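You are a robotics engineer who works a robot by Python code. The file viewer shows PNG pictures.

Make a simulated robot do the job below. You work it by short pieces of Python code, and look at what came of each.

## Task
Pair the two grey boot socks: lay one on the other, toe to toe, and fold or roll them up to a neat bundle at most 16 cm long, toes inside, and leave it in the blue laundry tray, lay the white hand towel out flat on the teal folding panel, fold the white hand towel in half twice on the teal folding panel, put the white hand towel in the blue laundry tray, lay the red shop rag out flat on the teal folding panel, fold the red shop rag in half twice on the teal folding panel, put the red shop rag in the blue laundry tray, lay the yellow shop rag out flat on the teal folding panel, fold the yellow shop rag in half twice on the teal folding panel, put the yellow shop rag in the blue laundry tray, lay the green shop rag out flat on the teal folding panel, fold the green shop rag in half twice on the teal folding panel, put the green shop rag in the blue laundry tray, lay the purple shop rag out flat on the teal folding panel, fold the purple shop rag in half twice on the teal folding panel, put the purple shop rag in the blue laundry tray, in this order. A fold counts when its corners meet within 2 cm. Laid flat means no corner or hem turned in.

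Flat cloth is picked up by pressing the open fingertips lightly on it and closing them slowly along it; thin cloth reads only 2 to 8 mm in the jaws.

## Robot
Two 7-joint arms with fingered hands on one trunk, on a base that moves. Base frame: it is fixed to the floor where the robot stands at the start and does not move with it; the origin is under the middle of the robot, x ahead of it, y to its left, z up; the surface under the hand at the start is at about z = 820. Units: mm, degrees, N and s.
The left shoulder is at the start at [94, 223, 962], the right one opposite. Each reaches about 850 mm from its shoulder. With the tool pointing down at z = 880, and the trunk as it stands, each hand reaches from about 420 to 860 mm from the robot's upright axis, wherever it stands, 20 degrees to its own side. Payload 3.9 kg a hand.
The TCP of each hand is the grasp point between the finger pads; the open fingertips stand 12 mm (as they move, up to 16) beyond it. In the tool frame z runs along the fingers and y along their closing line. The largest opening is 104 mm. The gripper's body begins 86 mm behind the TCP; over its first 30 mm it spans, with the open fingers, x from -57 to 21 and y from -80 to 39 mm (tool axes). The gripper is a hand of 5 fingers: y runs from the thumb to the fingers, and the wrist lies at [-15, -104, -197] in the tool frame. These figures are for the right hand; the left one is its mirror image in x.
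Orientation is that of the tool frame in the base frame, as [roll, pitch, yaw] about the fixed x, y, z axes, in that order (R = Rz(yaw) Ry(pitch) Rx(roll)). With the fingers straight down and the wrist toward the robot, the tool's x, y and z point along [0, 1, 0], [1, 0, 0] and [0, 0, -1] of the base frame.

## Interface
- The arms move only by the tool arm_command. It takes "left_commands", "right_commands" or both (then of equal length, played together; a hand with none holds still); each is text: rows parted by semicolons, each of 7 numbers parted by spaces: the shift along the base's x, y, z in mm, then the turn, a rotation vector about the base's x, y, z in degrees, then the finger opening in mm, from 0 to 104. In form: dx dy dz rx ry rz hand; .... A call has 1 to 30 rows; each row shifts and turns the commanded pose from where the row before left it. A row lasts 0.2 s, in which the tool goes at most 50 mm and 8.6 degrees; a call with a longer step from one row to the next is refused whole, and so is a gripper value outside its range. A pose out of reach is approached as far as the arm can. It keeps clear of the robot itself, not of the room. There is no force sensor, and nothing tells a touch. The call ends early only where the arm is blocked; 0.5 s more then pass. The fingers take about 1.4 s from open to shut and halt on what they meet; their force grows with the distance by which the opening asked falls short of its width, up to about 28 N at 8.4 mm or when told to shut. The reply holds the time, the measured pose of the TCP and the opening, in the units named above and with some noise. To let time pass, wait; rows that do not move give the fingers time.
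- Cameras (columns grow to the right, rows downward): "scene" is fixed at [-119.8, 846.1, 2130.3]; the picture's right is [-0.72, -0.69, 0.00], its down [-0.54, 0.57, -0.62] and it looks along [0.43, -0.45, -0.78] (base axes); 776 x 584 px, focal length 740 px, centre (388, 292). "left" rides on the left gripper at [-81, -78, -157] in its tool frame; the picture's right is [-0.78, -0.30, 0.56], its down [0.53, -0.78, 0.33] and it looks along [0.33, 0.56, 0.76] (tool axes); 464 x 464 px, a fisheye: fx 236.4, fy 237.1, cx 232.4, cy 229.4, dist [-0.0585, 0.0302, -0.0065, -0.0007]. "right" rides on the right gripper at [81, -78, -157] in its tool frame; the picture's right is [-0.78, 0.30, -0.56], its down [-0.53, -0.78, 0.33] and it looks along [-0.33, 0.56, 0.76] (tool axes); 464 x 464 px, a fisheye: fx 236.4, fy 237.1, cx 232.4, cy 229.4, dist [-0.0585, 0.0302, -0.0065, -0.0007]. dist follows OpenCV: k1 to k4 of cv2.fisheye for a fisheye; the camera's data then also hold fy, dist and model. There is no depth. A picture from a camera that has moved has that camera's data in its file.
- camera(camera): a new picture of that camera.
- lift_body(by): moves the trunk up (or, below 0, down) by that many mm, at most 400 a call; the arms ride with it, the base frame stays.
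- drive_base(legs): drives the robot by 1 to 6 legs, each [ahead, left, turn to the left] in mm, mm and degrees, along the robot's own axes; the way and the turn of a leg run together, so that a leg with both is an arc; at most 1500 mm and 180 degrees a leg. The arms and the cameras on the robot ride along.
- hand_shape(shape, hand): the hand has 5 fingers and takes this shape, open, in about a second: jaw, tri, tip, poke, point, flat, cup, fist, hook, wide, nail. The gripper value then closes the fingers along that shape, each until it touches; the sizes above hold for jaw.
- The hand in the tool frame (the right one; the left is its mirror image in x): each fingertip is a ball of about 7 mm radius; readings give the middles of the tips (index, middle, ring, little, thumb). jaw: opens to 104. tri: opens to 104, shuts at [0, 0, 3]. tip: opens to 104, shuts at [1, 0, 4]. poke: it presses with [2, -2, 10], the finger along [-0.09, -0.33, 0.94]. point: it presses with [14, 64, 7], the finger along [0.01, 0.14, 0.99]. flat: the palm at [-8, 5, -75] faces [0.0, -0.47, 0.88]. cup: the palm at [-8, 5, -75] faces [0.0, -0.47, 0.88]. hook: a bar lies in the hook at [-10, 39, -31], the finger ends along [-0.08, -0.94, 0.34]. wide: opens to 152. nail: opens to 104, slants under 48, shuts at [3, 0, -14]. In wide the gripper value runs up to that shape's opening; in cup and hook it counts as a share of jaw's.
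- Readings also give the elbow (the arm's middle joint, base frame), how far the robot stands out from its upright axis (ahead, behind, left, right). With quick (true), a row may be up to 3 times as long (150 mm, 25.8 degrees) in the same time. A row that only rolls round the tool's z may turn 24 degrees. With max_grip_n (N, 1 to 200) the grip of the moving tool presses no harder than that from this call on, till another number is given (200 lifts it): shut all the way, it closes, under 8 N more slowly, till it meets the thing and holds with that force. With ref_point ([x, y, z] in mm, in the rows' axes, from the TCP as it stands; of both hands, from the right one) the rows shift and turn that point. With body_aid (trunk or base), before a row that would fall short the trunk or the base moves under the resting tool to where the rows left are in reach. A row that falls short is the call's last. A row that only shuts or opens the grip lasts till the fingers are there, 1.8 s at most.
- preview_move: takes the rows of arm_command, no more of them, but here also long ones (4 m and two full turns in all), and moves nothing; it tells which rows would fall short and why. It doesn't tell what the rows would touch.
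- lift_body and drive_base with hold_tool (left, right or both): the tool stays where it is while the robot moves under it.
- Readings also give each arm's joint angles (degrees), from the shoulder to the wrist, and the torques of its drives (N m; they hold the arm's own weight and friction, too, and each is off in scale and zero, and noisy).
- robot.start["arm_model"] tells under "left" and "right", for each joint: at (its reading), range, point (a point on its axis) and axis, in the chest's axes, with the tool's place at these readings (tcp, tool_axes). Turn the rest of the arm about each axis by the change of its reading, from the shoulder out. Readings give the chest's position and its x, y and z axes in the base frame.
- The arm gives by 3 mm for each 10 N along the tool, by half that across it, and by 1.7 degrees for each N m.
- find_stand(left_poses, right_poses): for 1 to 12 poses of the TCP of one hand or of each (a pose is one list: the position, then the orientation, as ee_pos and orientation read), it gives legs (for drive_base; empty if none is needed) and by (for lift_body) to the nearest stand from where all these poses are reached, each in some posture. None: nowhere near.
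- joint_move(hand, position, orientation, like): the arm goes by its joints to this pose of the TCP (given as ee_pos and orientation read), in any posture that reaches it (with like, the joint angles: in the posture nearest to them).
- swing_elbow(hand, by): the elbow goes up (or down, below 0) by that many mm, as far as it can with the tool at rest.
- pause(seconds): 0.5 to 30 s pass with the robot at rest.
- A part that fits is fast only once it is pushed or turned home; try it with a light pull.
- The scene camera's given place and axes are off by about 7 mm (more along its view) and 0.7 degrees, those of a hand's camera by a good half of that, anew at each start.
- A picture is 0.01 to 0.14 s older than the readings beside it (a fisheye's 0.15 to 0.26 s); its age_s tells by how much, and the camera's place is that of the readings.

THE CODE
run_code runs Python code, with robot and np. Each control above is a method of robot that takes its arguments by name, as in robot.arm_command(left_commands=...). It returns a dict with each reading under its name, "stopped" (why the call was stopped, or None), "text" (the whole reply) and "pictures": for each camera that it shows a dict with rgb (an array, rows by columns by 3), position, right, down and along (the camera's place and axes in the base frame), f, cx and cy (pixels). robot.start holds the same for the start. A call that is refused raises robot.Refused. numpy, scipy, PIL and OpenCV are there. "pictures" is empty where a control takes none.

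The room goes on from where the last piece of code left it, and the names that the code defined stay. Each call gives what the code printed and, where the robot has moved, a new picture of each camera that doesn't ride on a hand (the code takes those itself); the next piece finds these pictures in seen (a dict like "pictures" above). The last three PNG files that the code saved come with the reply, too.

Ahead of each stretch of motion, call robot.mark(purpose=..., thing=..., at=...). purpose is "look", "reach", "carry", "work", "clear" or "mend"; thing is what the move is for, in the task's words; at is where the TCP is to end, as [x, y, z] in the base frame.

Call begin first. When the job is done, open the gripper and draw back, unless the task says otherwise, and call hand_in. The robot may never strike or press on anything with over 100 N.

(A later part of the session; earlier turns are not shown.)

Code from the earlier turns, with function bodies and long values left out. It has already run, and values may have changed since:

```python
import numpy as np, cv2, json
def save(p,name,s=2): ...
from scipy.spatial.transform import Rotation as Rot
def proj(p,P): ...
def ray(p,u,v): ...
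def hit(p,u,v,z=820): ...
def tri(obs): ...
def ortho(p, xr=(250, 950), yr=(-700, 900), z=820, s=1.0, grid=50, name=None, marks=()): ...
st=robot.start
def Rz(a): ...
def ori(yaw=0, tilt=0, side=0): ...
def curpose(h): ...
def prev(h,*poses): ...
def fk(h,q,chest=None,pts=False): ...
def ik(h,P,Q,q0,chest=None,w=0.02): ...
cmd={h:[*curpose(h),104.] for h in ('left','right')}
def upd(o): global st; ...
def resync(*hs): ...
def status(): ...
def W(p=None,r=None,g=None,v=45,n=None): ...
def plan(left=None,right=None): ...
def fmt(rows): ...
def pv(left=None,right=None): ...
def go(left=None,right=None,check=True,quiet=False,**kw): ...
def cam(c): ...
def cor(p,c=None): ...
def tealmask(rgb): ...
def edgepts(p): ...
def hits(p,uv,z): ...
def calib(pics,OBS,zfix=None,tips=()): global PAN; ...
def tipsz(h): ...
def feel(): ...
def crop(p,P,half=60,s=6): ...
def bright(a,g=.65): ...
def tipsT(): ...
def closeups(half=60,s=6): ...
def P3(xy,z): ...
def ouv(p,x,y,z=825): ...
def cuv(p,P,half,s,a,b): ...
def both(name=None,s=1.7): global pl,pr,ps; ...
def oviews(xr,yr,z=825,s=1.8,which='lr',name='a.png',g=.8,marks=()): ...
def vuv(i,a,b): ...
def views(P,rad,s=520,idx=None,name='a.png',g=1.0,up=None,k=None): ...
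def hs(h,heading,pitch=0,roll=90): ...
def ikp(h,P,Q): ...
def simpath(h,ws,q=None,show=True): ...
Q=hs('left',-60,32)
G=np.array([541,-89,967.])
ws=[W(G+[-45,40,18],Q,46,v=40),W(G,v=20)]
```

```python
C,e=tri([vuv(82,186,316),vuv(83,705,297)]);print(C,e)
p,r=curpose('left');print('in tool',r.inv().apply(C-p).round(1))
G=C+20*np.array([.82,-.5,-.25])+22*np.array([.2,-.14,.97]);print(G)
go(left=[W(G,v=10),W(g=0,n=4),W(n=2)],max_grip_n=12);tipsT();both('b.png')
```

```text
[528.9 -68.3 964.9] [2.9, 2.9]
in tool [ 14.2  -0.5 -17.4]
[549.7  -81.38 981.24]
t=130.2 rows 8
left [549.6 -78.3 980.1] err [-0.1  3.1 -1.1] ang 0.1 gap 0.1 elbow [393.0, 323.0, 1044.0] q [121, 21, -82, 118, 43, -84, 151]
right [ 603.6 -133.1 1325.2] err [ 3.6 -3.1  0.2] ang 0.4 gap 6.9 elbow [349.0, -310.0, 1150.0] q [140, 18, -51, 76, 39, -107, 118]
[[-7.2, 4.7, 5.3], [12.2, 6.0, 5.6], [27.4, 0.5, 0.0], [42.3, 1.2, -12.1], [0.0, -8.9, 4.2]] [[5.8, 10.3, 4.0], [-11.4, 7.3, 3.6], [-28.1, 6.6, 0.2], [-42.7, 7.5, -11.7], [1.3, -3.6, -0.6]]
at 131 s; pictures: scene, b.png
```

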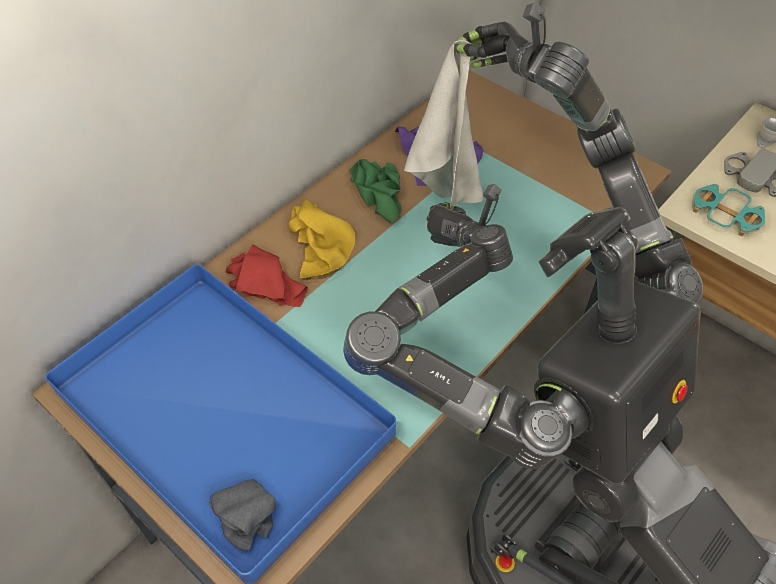

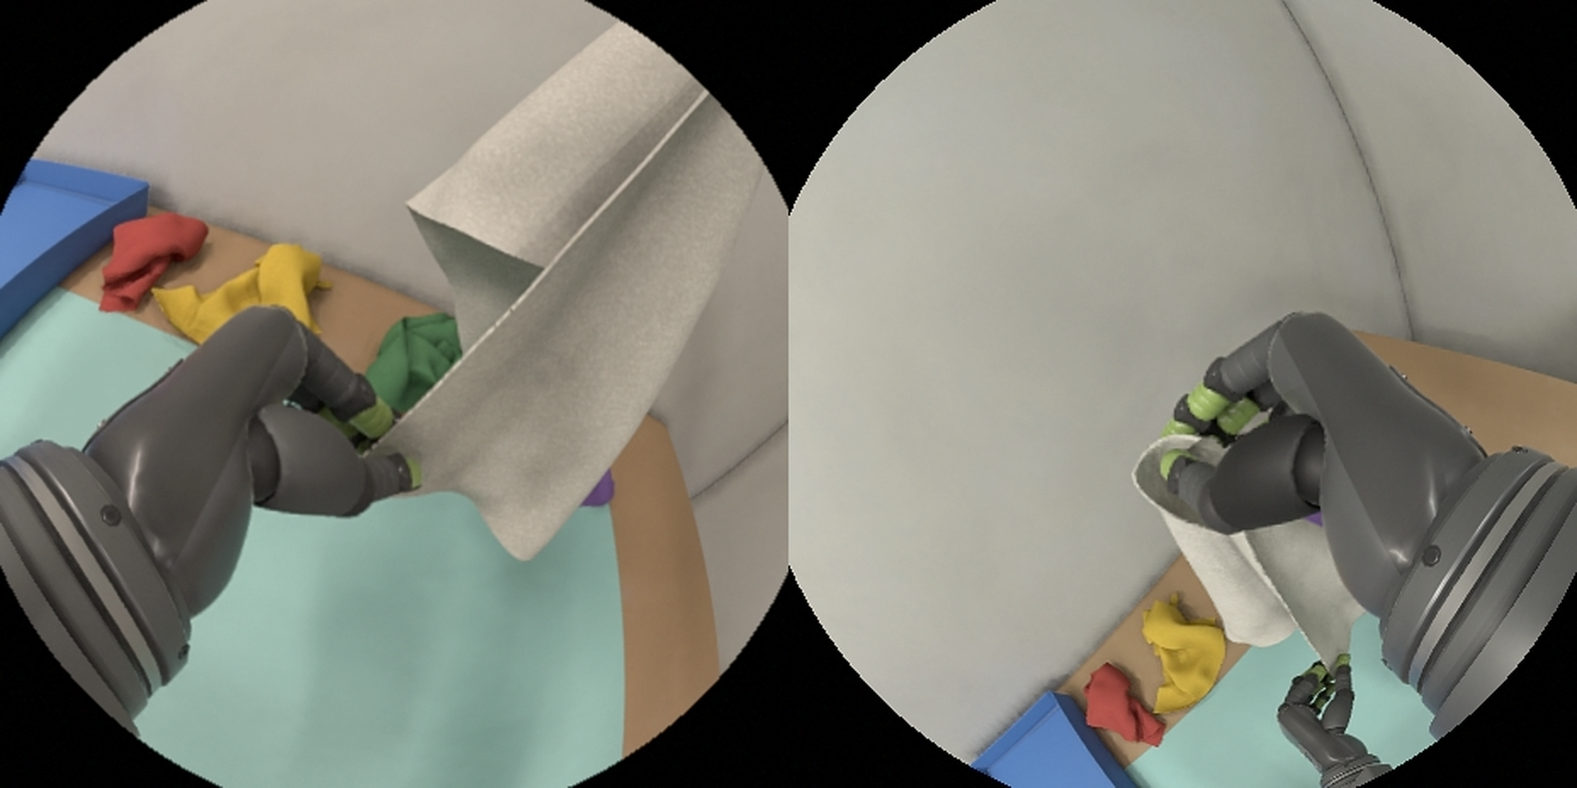

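```python
def arcpair(A0,B0,A1,B1,n):
    A0,B0,A1,B1=[np.array(v,float) for v in (A0,B0,A1,B1)]
    d0,d1=A0-B0,A1-B1;out=[]
    for t in np.arange(1,n+1)/n:
        m=(A0+B0)/2*(1-t)+(A1+B1)/2*t;d=d0/np.linalg.norm(d0)*(1-t)+d1/np.linalg.norm(d1)*t
        d=d/np.linalg.norm(d)*(np.linalg.norm(d0)*(1-t)+np.linalg.norm(d1)*t);out.append((m+d/2,m-d/2))
    return out
def slerp(a,b,t): return Rot.from_rotvec((b*a.inv()).as_rotvec()*t)*a
for hd,pi in [(30,45),(45,45),(60,45),(45,30),(60,60),(30,25)]:
    ws=[W([690,-225,1120],hs('right',hd,pi)),W([445,-225,865])];print(hd,pi,end=' ');simpath('right',ws);print(pv(right=ws))
for Q in [ori(0,0),hs('left',-90,55),ori(-20,10,0)]:
    ws=[W([690,120,1120],Q),W([445,120,855])];simpath('left',ws);print(pv(left=ws))
```

```text
30 45 right maxerr 48 min elbow z 937 min wrist z 1032 q [99, 57, -63, 143, 55, -114, 145] elbow [288.0, -488.0, 945.0] wrist [319.0, -200.0, 1032.0]
right hand would fall short: row 13, 14 (row 13: joint 4 at its end (1 is at the shoulder); short by 27.0 mm and 0.0 degrees; the last pose is in reach with the trunk moved by 150.0 mm; with body_aid the robot looks for a place from which the rows are in reach)
45 45 right maxerr 44 min elbow z 933 min wrist z 1025 q [89, 76, -53, 143, 60, -82, 123] elbow [186.0, -538.0, 945.0] wrist [316.0, -277.0, 1025.0]
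right hand would fall short: row 13, 14 (row 13: joint 4 at its end (1 is at the shoulder); short by 22.0 mm and 0.0 degrees; the last pose is in reach with the trunk moved by 100.0 mm; with body_aid the robot looks for a place from which the rows are in reach)
60 45 right maxerr 23 min elbow z 928 min wrist z 1005 q [74, 90, -46, 143, 64, -55, 107] elbow [114.0, -551.0, 967.0] wrist [306.0, -320.0, 1005.0]
right hand would fall short: row 14 (row 14: joint 4 at its end (1 is at the shoulder); short by 33.0 mm and 0.0 degrees; the last pose is in reach with the trunk moved by 100.0 mm; with body_aid the robot looks for a place from which the rows are in reach)
45 30 right maxerr 58 min elbow z 925 min wrist z 966 q [78, 94, -62, 143, 43, -42, 132] elbow [93.0, -552.0, 975.0] wrist [303.0, -334.0, 966.0]
right hand would fall short: row 12, 13, 14 (row 12: joint 4 at its end (1 is at the shoulder); short by 9.0 mm and 0.0 degrees; the last pose is in reach with the trunk moved by 100.0 mm; with body_aid the robot looks for a place from which the rows are in reach)
60 60 right maxerr 12 min elbow z 936 min wrist z 1036 q [86, 74, -47, 143, 66, -86, 104] elbow [195.0, -535.0, 939.0] wrist [313.0, -274.0, 1036.0]
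right hand would fall short: row 14 (row 14: joint 4 at its end (1 is at the shoulder); short by 12.0 mm and 0.0 degrees; the last pose is in reach with the trunk moved by 50.0 mm; with body_aid the robot looks for a place from which the rows are in reach)
30 25 right maxerr 88 min elbow z 921 min wrist z 995 q [92, 71, -65, 143, 41, -86, 148] elbow [216.0, -528.0, 940.0] wrist [327.0, -251.0, 995.0]
right hand would fall short: row 12, 13, 14 (row 12: joint 4 at its end (1 is at the shoulder); short by 36.0 mm and 0.0 degrees; the last pose is in reach with the trunk moved by 100.0 mm; with body_aid the robot looks for a place from which the rows are in reach)
left maxerr 0 min elbow z 1033 min wrist z 1052 q [123, 44, -86, 136, 72, -93, 90] elbow [332.0, 437.0, 1033.0] wrist [341.0, 135.0, 1052.0]
every row is in reach
left maxerr 0 min elbow z 959 min wrist z 1008 q [103, 69, -74, 141, 68, -59, 90] elbow [227.0, 522.0, 959.0] wrist [341.0, 245.0, 1008.0]
every row is in reach
left maxerr 0 min elbow z 1007 min wrist z 1031 q [119, 56, -85, 143, 62, -77, 72] elbow [291.0, 481.0, 1007.0] wrist [321.0, 181.0, 1031.0]
every row is in reach
at 132 s; pictures: scene
```

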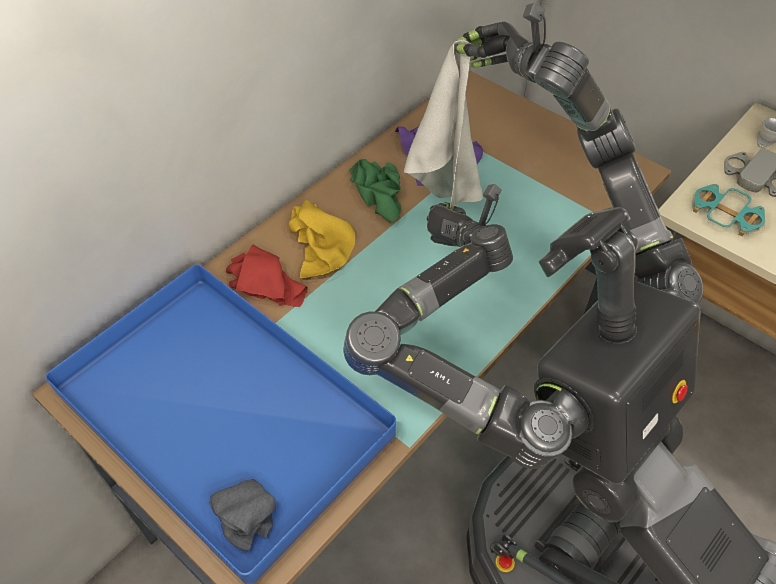

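```python
robot.mark(purpose='carry',thing='white hand towel',at=[670,70,1125])
QL,QR=hs('left',-90,55),hs('right',42,45)
n=8;pp=arcpair(cmd['left'][0],cmd['right'][0],[670,65,1125],[670,-283,1125],n)
l=[W(a,slerp(cmd['left'][1],QL,(i+1)/n)) for i,(a,b) in enumerate(pp)];r=[W(b,slerp(cmd['right'][1],QR,(i+1)/n)) for i,(a,b) in enumerate(pp)]
simpath('right',r+[W([450,-283,865])]);simpath('left',l+[W([450,65,865])])
go(left=l,right=r);upd(robot.pause(seconds=.5));both('b.png');tipsT();views([670,-110,1000],260,s=520,g=1.2)
```

```text
right maxerr 30 min elbow z 948 min wrist z 1012 q [84, 93, -55, 143, 59, -66, 120] elbow [98.0, -552.0, 974.0] wrist [300.0, -329.0, 1012.0]
left maxerr 0 min elbow z 972 min wrist z 1018 q [108, 57, -78, 139, 63, -65, 101] elbow [291.0, 485.0, 972.0] wrist [346.0, 190.0, 1018.0]
t=133.7 rows 8
left [ 668.8   67.2 1126.2] err [-1.2  2.2  1.2] ang 0.4 gap 0.1 elbow [366.0, 344.0, 1106.0] q [132, 25, -73, 60, 95, -76, 53]
right [ 670.6 -284.8 1126.2] err [ 0.6 -1.8  1.2] ang 0.2 gap 6.5 elbow [338.0, -432.0, 1022.0] q [117, 42, -47, 84, 54, -96, 89]
[[-5.9, 4.7, 5.5], [11.6, 4.3, 6.2], [27.4, 0.5, 0.0], [42.3, 1.2, -12.1], [-1.4, -6.2, 4.1]] [[5.8, 10.3, 4.0], [-10.8, 7.2, 3.1], [-28.3, 4.8, -0.6], [-42.7, 7.5, -11.7], [1.9, -3.8, 1.0]]
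at 135 s; pictures: scene, b.png, a.png
```

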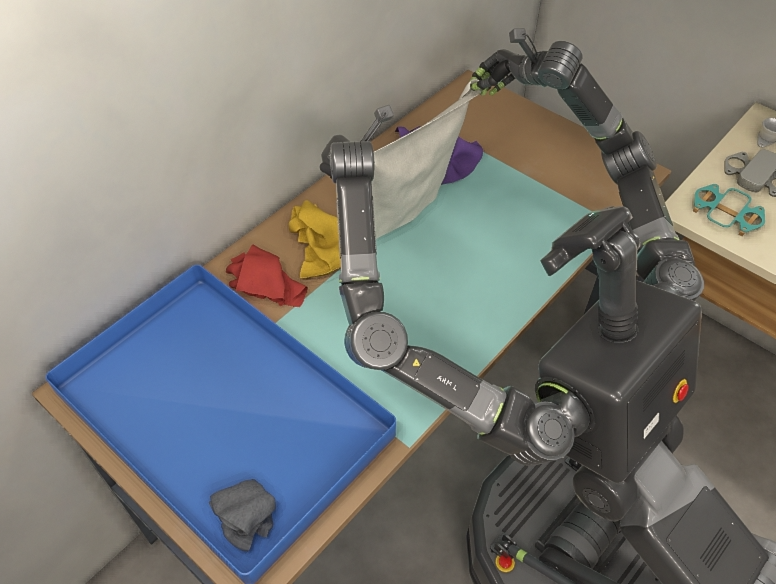

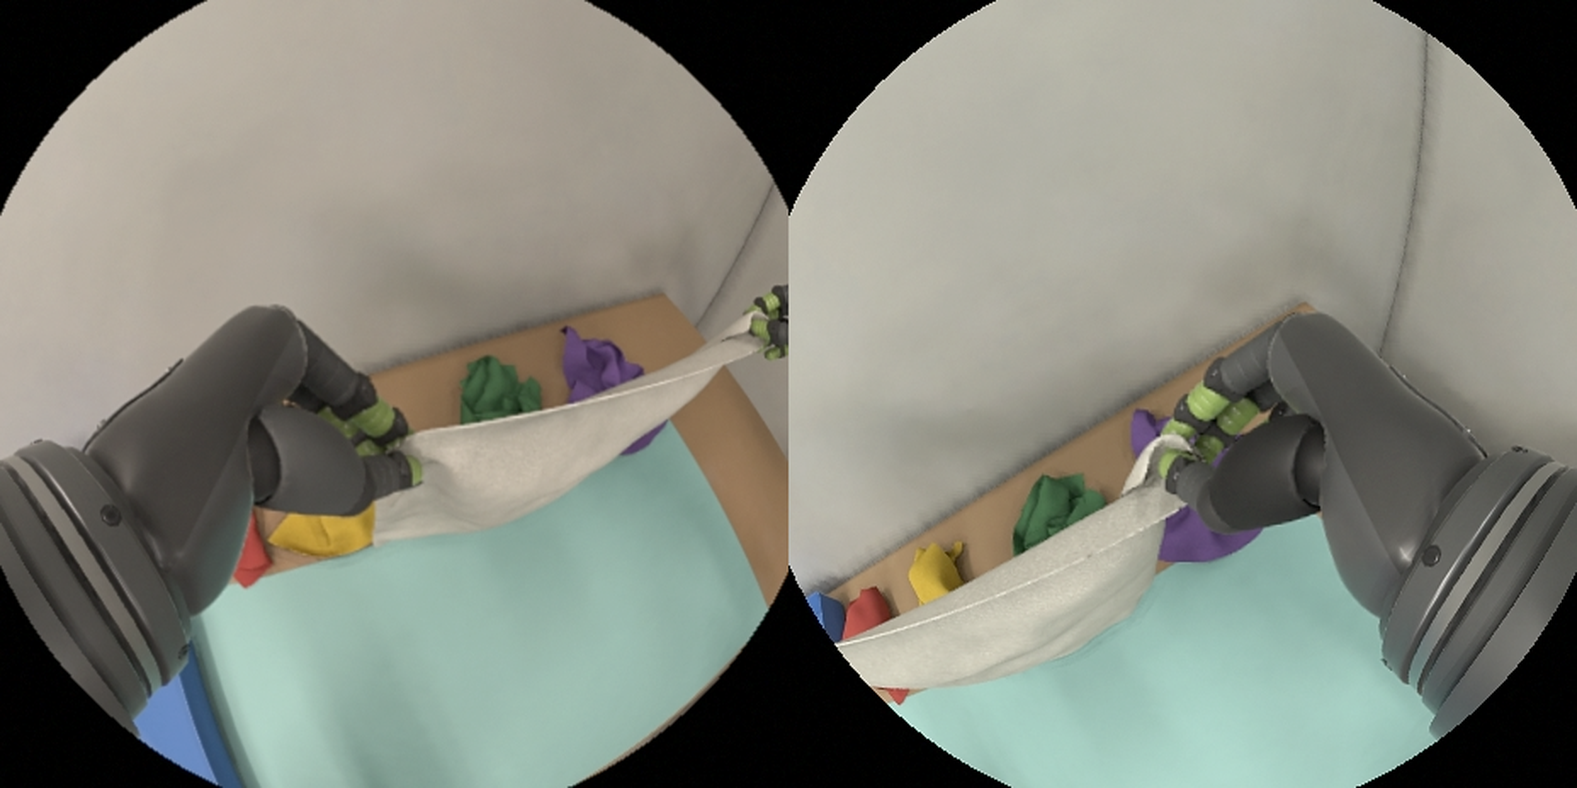

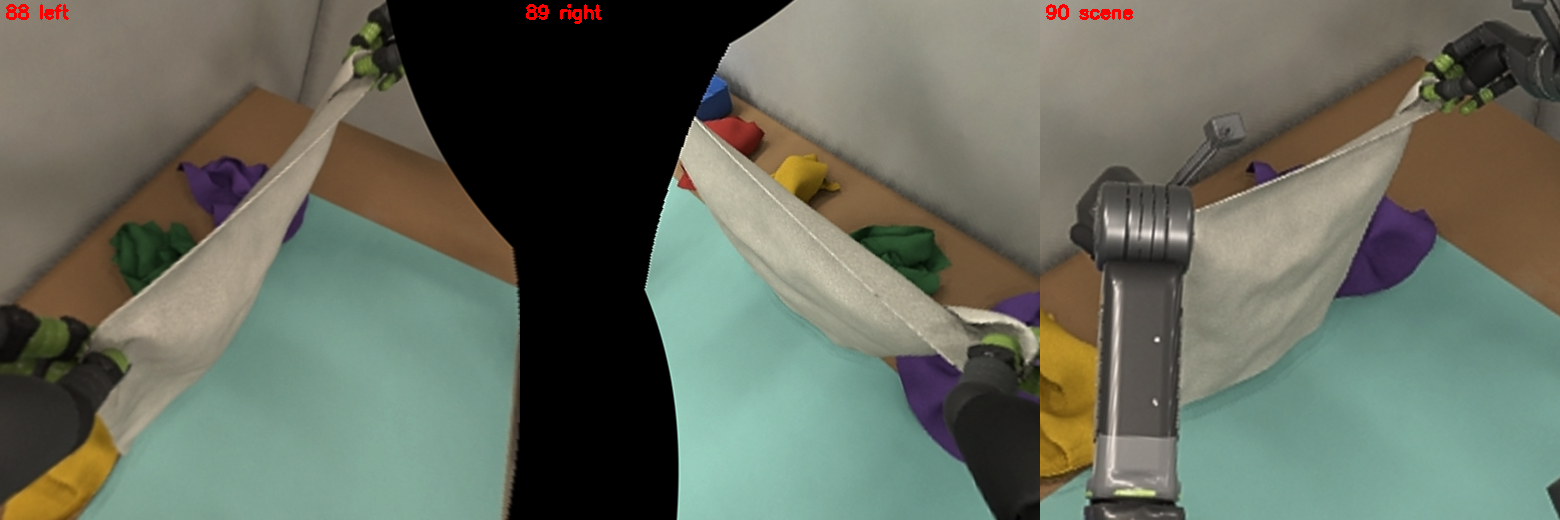

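```python
o=upd(robot.lift_body(by=110,hold_tool='both'));print(o['stopped']);status();print(st['chest position'],st['chest axes'],st['trunk travel left (down, up)'])
for hd,pi in [(20,45),(30,55),(42,45),(20,65)]:
    ws=[W([600,-283,1020],hs('right',hd,pi)),W([445,-283,865])];print(hd,pi,end=' ');simpath('right',ws);print(pv(right=ws))
both('b.png')
```

```text
None
left [ 669.1   67.6 1125.6] err [-0.9  2.6  0.6] ang 0.2 gap 0.1 elbow [332.0, 358.0, 1170.0] q [111, 28, -79, 65, 93, -62, 51]
right [ 671.6 -285.5 1124.3] err [ 1.6 -2.5 -0.7] ang 0.2 gap 6.5 elbow [280.0, -450.0, 1090.0] q [94, 47, -54, 88, 50, -80, 95]
[6.4, -1.6, 1094.7] [[0.9928, 0.0001, -0.12], [0.0, 1.0, 0.0007], [0.12, -0.0007, 0.9928]] [-211.0, 181.0]
20 45 right maxerr 0 min elbow z 1001 min wrist z 994 q [56, 67, -71, 142, 11, -98, 154] elbow [159.0, -519.0, 1001.0] wrist [268.0, -236.0, 994.0]
every row is in reach
30 55 right maxerr 0 min elbow z 1023 min wrist z 1018 q [61, 71, -69, 140, 24, -90, 139] elbow [151.0, -527.0, 1023.0] wrist [284.0, -255.0, 1018.0]
every row is in reach
42 45 right maxerr 0 min elbow z 1039 min wrist z 994 q [51, 83, -66, 140, 13, -62, 142] elbow [90.0, -547.0, 1053.0] wrist [264.0, -306.0, 994.0]
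every row is in reach
20 65 right maxerr 0 min elbow z 1011 min wrist z 1037 q [69, 60, -71, 135, 34, -110, 140] elbow [206.0, -498.0, 1011.0] wrist [318.0, -218.0, 1037.0]
every row is in reach
at 140 s; pictures: scene, b.png
```

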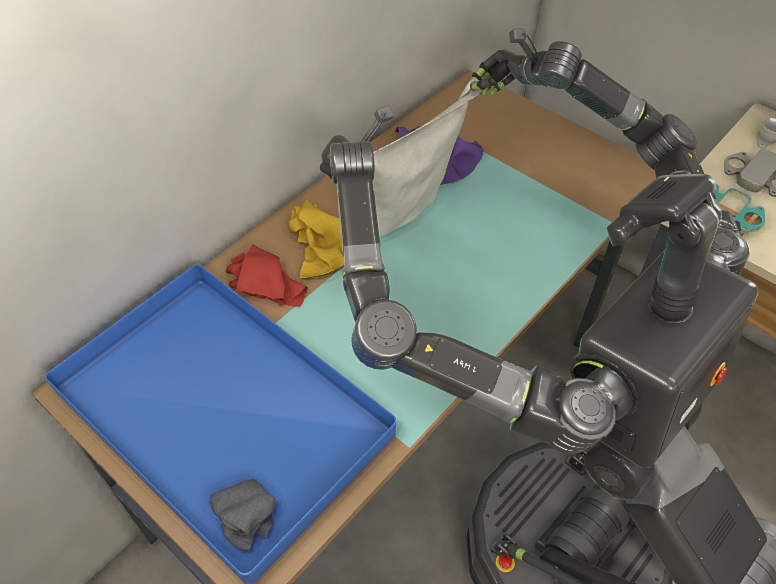

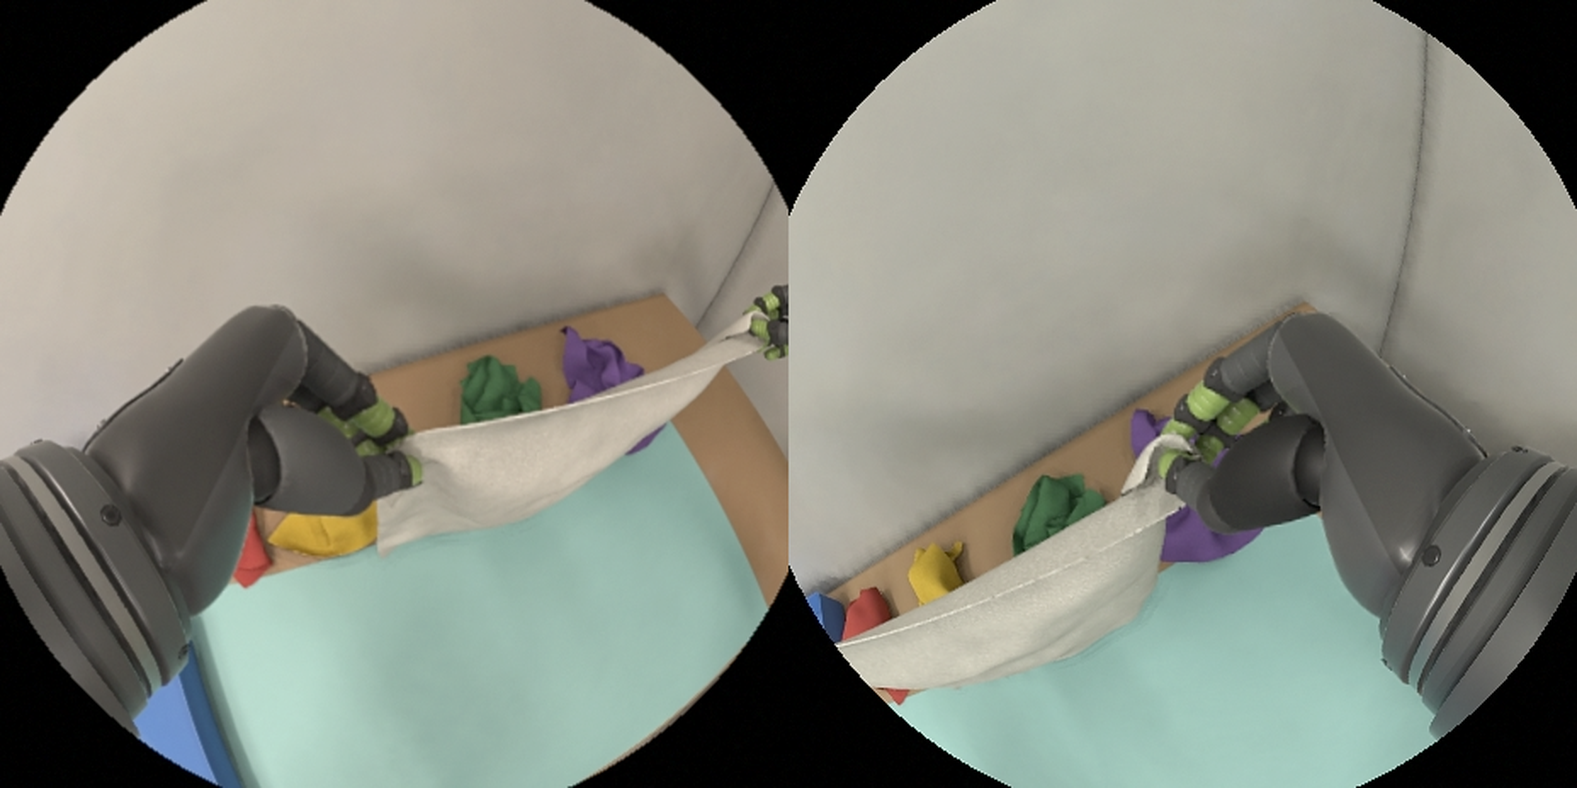

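```python
pth=[(680,1112),(655,1085),(605,1050),(540,990)]
yl,yr=75,-273
QR2=hs('right',15,48)
go(left=[W([x,yl,z],None,v=28) for x,z in pth],right=[W([x,yr,z],slerp(QR,QR2,min(1,(i+1)/2)),v=28) for i,(x,z) in enumerate(pth)])
both('b.png');views([620,-110,880],260,s=520,g=1.2)
```

```text
t=142.3 rows 11
left [540.9  78.6 991.8] err [0.9 3.6 1.8] ang 0.4 gap 0.1 elbow [274.0, 460.0, 1112.0] q [101, 49, -85, 110, 72, -52, 80]
right [ 542.1 -274.8  994. ] err [ 2.1 -1.8  4. ] ang 0.6 gap 6.4 elbow [253.0, -472.0, 1036.0] q [80, 52, -61, 124, 32, -110, 139]
at 143 s; pictures: scene, b.png, a.png
```

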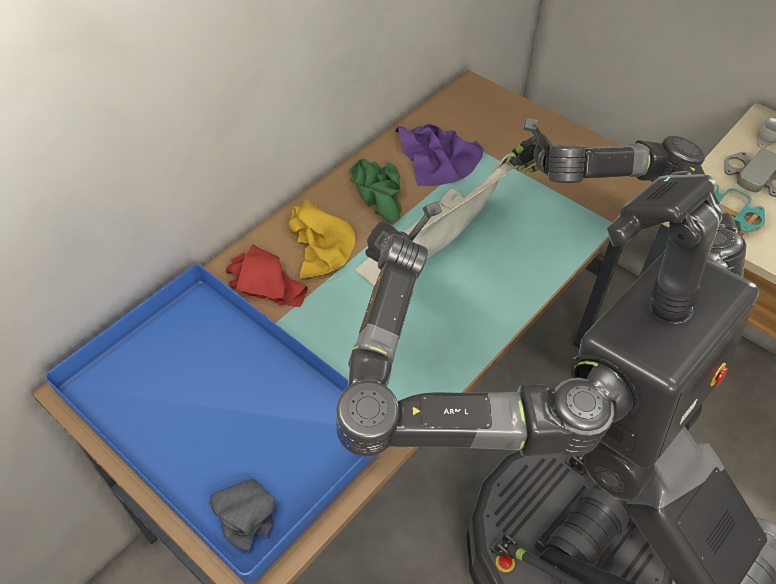

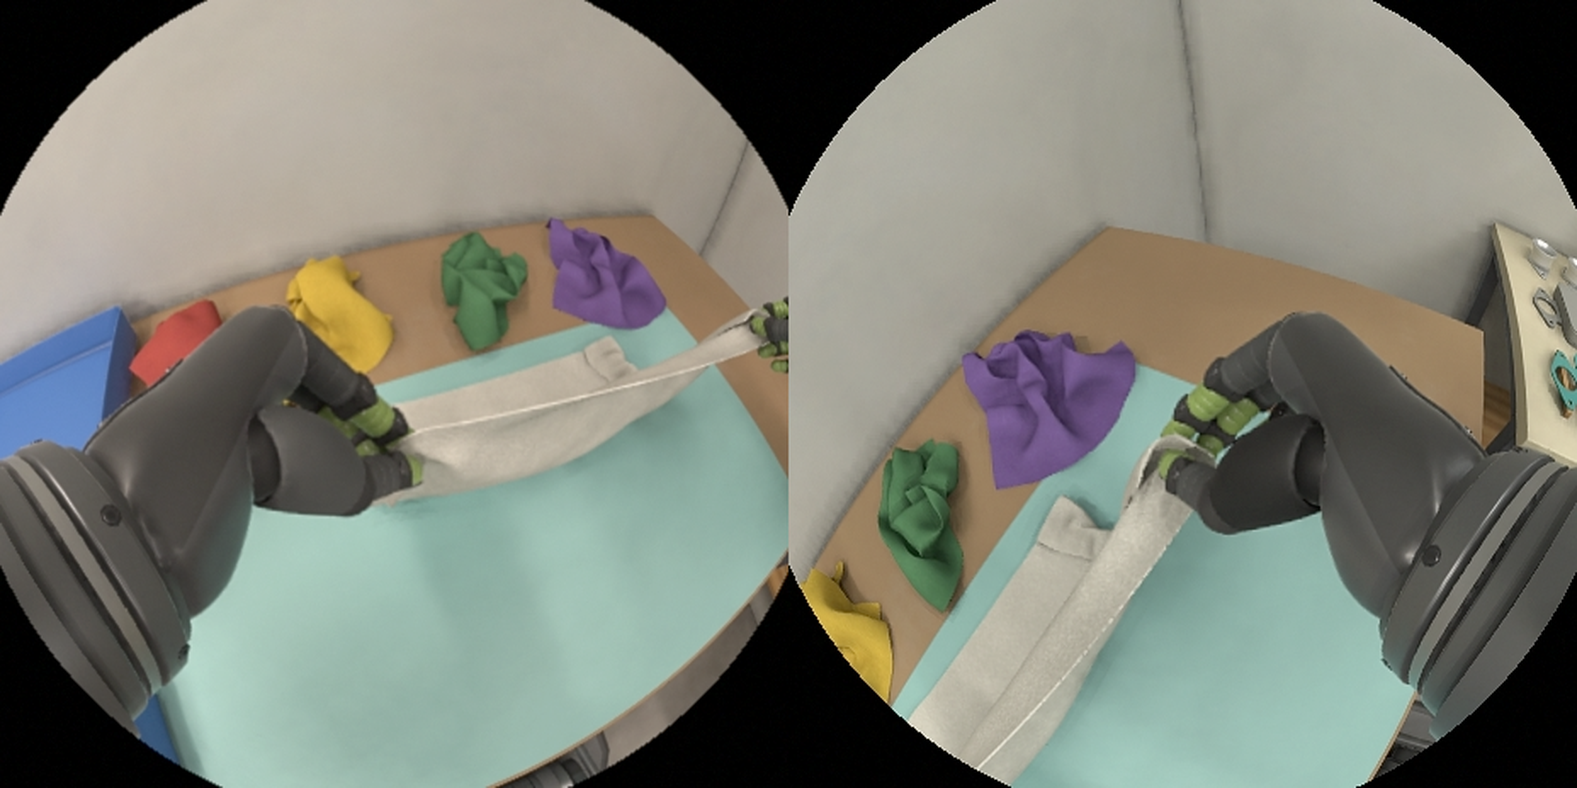

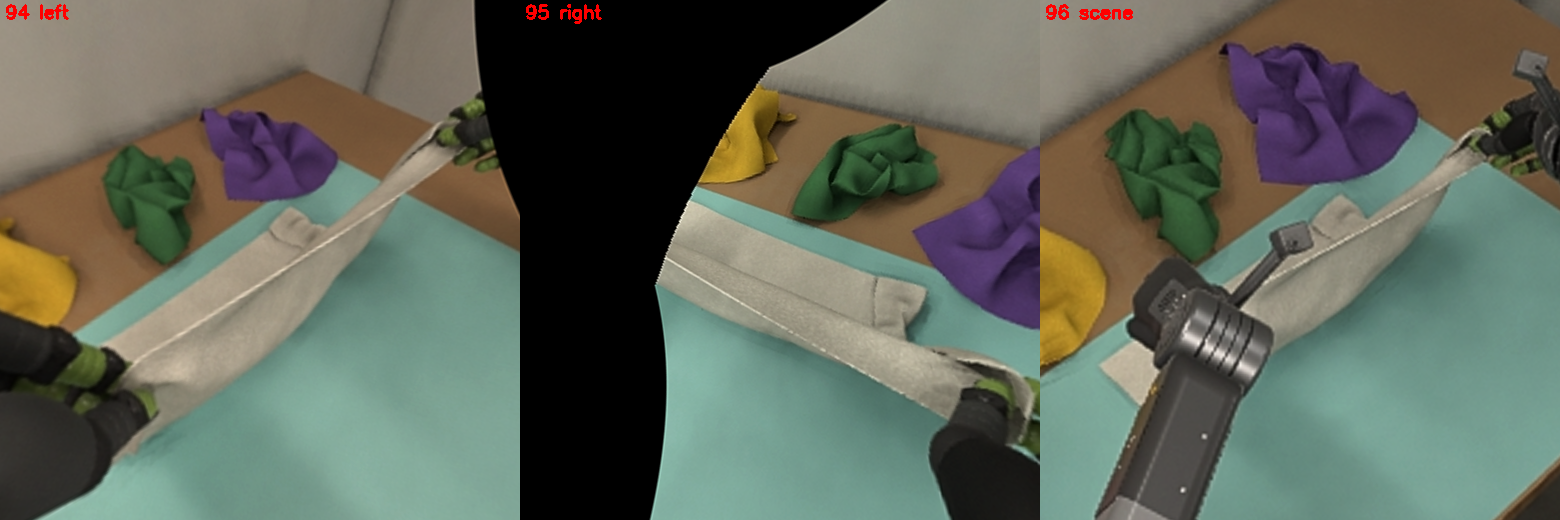

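```python
pth=[(485,935),(448,885),(432,862)]
go(left=[W([x,yl,z],None,v=28) for x,z in pth],right=[W([x,yr,z+4],hs('right',18,50),v=28) for x,z in pth])
both('b.png');oviews((380,750),(-350,150),s=1.55,which='ls',z=823,g=1.2)
```

```text
t=144.8 rows 8
left [430.6  78.6 862.4] err [-1.4  3.6  0.4] ang 0.3 gap 0.1 elbow [228.0, 490.0, 1045.0] q [83, 58, -92, 132, 38, -49, 103]
right [ 432.4 -275.2  867.6] err [ 0.4 -2.2  1.6] ang 0.5 gap 6.4 elbow [179.0, -508.0, 1001.0] q [61, 63, -73, 143, 17, -107, 153]
at 145 s; pictures: scene, b.png, a.png
```

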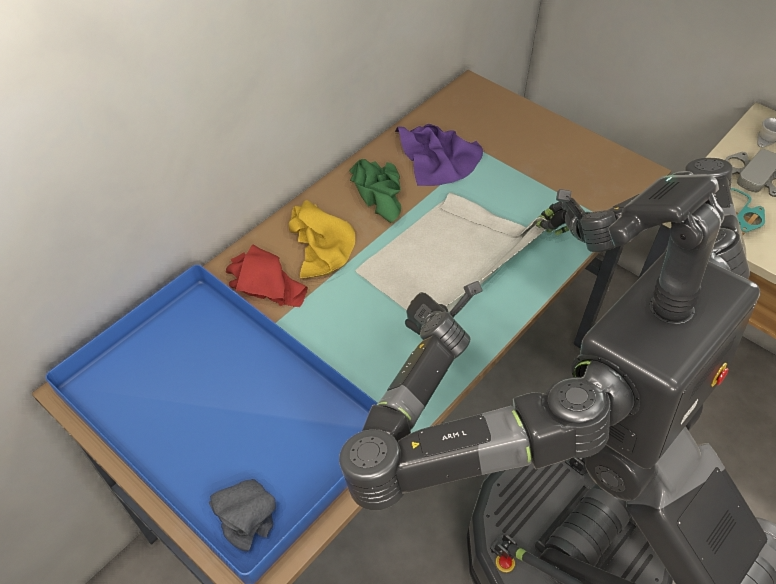

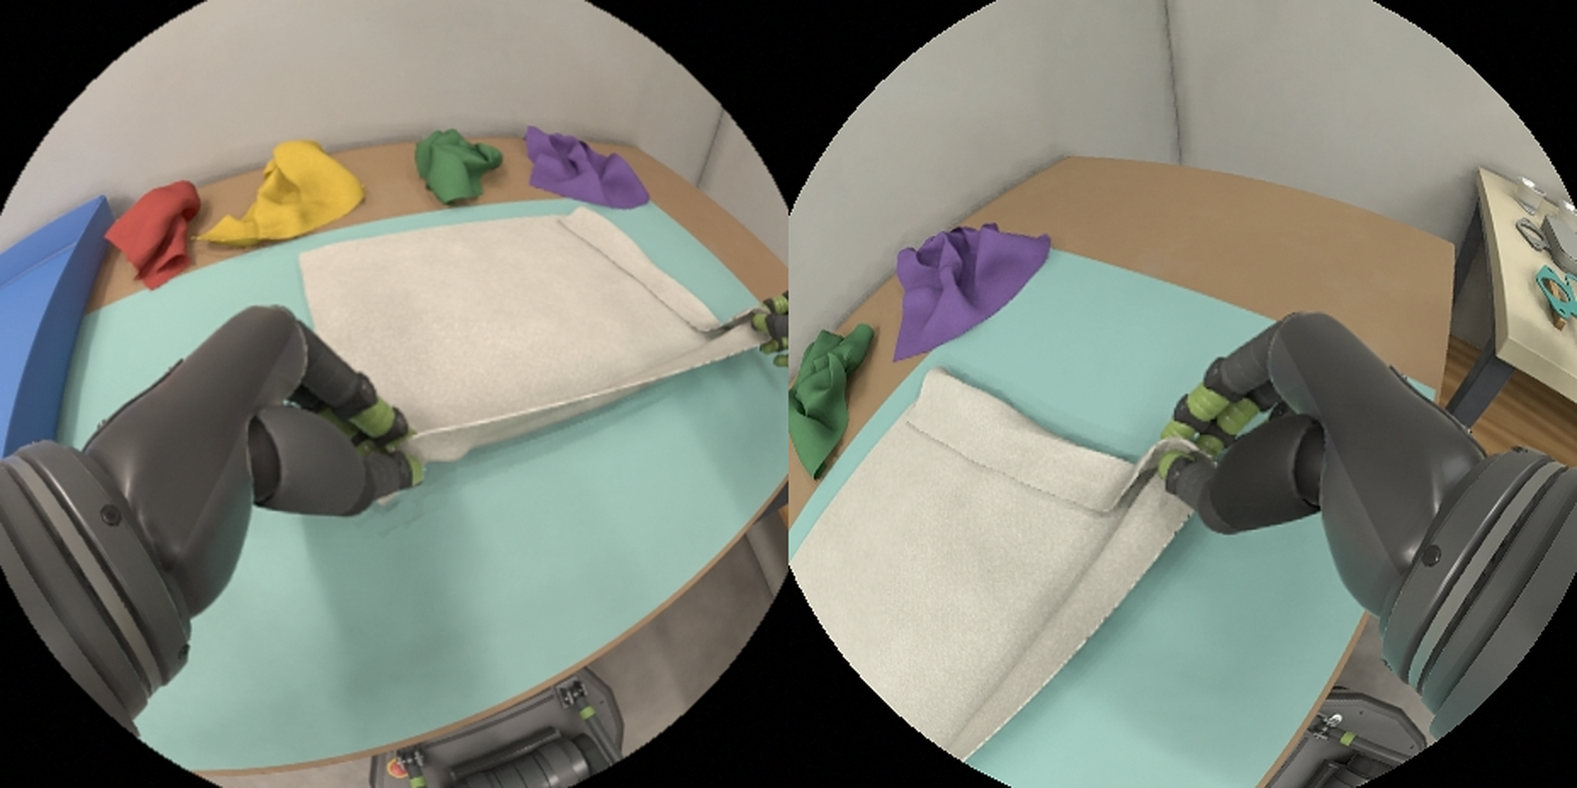

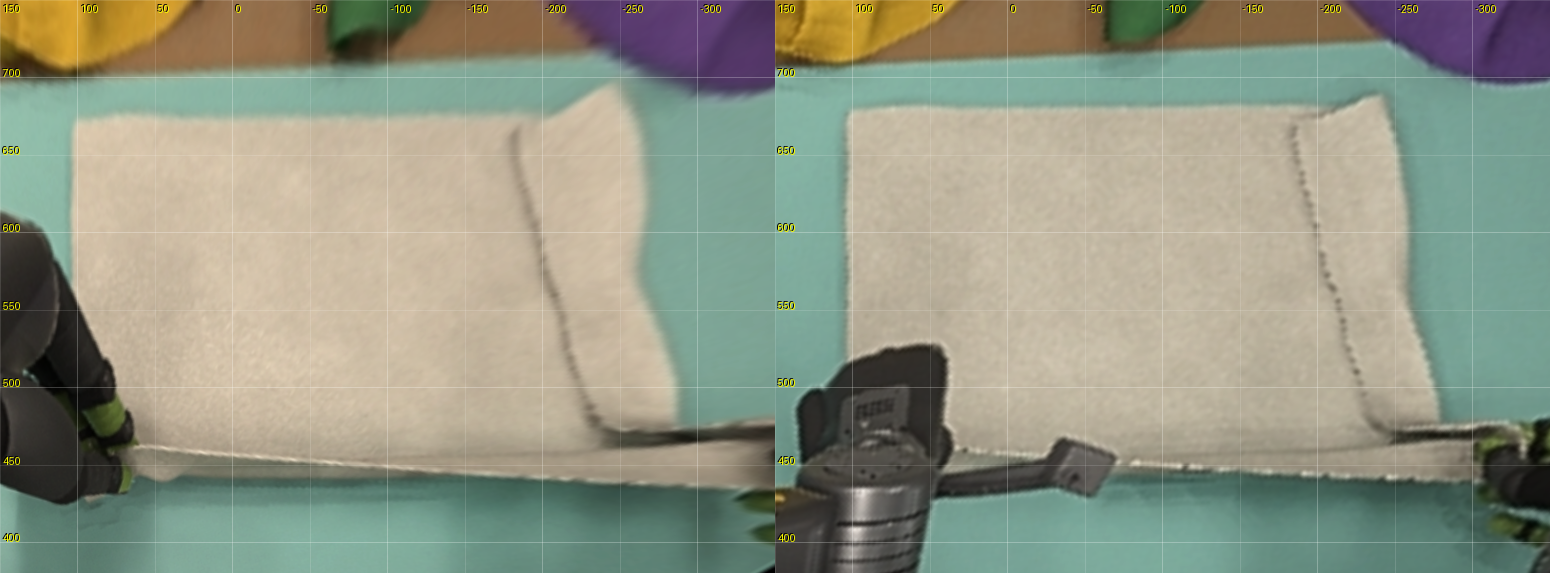

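```python
r=[W([408,-277,852],hs('right',55,62),v=14),W(g=34,n=2),W([400,-305,880],hs('right',70,70),v=20),W([520,-260,930],ori(50,0),40)]
l=[W([405,76,846],hs('left',-100,65),v=14),W(g=34,n=2),W([400,105,880],v=20),W([470,130,930],ori(-15,0),40)]
simpath('right',r);simpath('left',l)
go(left=l,right=r)
both('b.png');oviews((350,750),(-350,150),s=1.55,which='rs',z=823,g=1.2)
```

```text
right maxerr 2 min elbow z 1015 min wrist z 1009 q [81, 61, -63, 98, 94, -68, -16] elbow [211.0, -500.0, 1055.0] wrist [464.0, -350.0, 1127.0]
left maxerr 0 min elbow z 1050 min wrist z 1016 q [107, 49, -95, 123, 64, -70, 65] elbow [269.0, 456.0, 1134.0] wrist [373.0, 172.0, 1127.0]
Traceback (most recent call last):
  File "code47", line 5, in <module>
    go(left=l,right=r)
    ~~^^^^^^^^^^^^^^^^
  File "code5", line 55, in go
    if 'every row is in reach' not in t or 'short' in t: raise RuntimeError('preview: '+t)
                                                         ^^^^^^^^^^^^^^^^^^^^^^^^^^^^^^^^^
RuntimeError: preview: right hand would fall short: row 2 (row 2: joint 4 at its end (1 is at the shoulder); short by 7.0 mm and 8.0 degrees; another posture of the arm reaches the last pose; with body_aid the robot looks for a place from which the rows are in reach)
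at 145 s; pictures: scene
```

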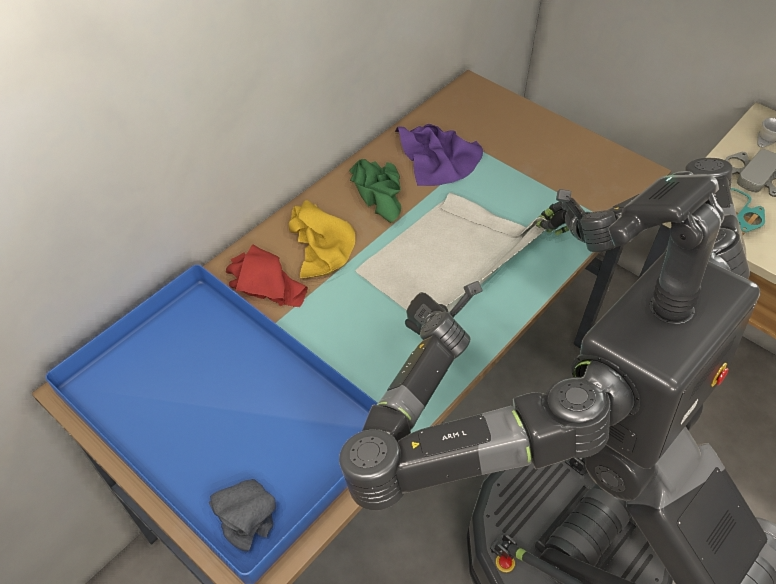

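```python
r=[W([428,-277,860],hs('right',35,68),v=14),W([408,-277,850],hs('right',60,75),v=14),W(g=34,n=2),W([400,-305,880],hs('right',75,80),v=20),W([520,-260,930],ori(50,0),40)]
l=[W([426,76,856],v=14),W([405,76,846],hs('left',-100,65),v=14),W(g=34,n=2),W([400,105,880],v=20),W([470,130,930],ori(-15,0),40)]
go(left=l,right=r)
both('b.png');oviews((350,750),(-350,150),s=1.55,which='rs',z=823,g=1.2)
```

```text
t=151.0 rows 20
left [470.6 136.2 928.5] err [ 0.6  6.2 -1.5] ang 0.5 gap 39.8 elbow [262.0, 462.0, 1129.0] q [108, 50, -96, 124, 64, -70, 64]
right [ 519.3 -260.8  931.1] err [-0.7 -0.8  1.1] ang 0.4 gap 39.7 elbow [213.0, -503.0, 1059.0] q [83, 62, -65, 99, 95, -68, -16]
at 151 s; pictures: scene, b.png, a.png
```

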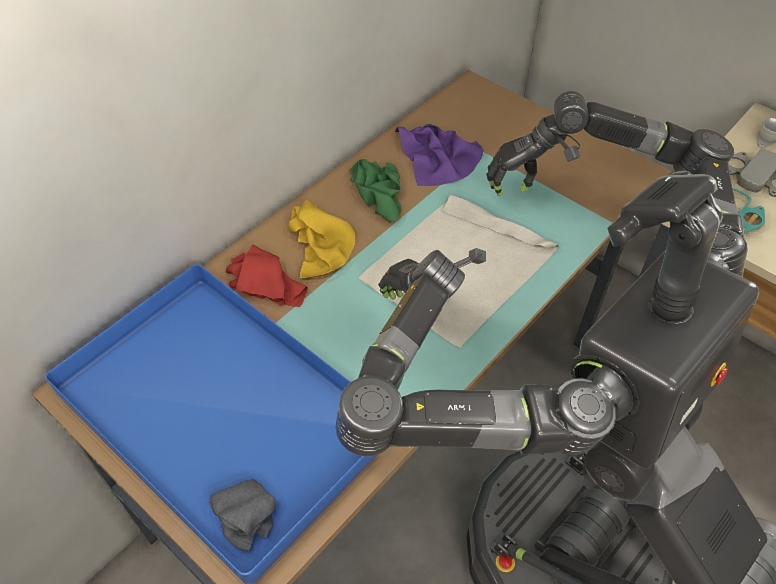

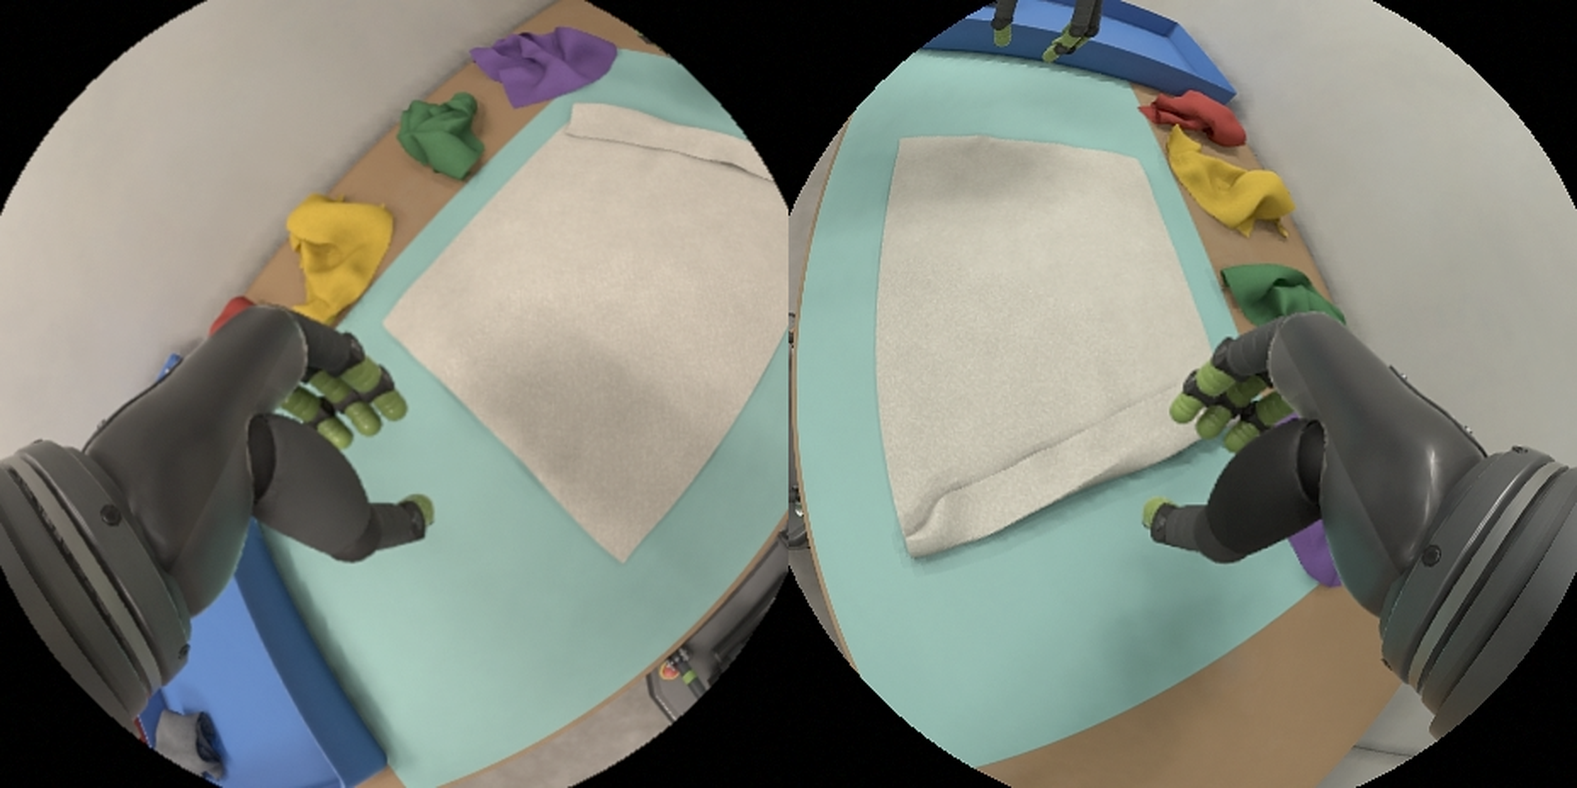

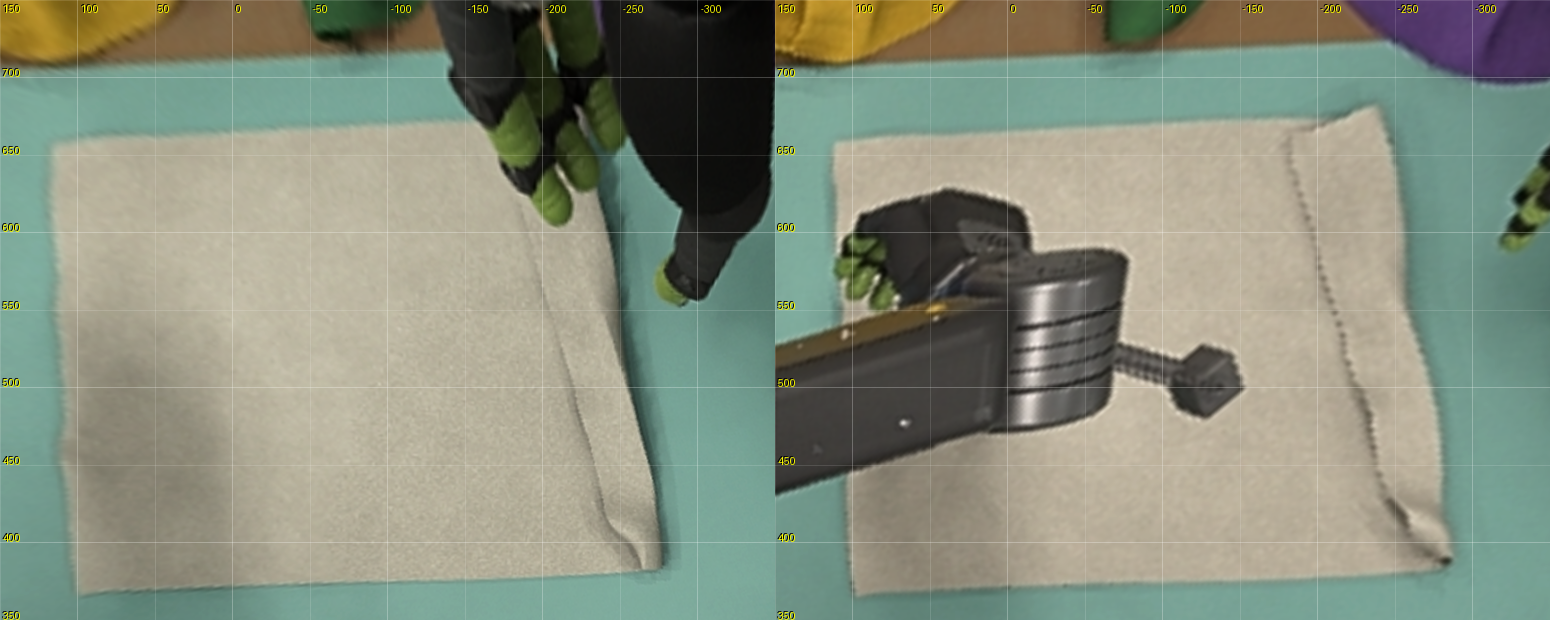

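```python
robot.mark(purpose='work',thing='white hand towel',at=[615,-315,838])
r=[W([612,-182,870],ori(70,0),6),W([612,-184,837],v=16),W([612,-250,837],v=12),W([612,-310,839],v=15),W([590,-320,885],v=25),W([530,-300,915],ori(30,0),50)]
l=[W([505,100,900],ori(0,0),50)]
go(left=l,right=r)
both('b.png');oviews((350,750),(-350,150),s=1.55,which='rs',z=823,g=1.2)
```

```text
t=157.2 rows 25
left [501.6 105.8 900.1] err [-3.4  5.8  0.1] ang 0.3 gap 48.5 elbow [312.0, 408.0, 1124.0] q [104, 38, -97, 116, 57, -78, 83]
right [ 532.3 -301.2  916.6] err [ 2.3 -1.2  1.6] ang 0.1 gap 47.8 elbow [188.0, -518.0, 1060.0] q [82, 66, -66, 102, 83, -64, 4]
at 157 s; pictures: scene, b.png, a.png
```

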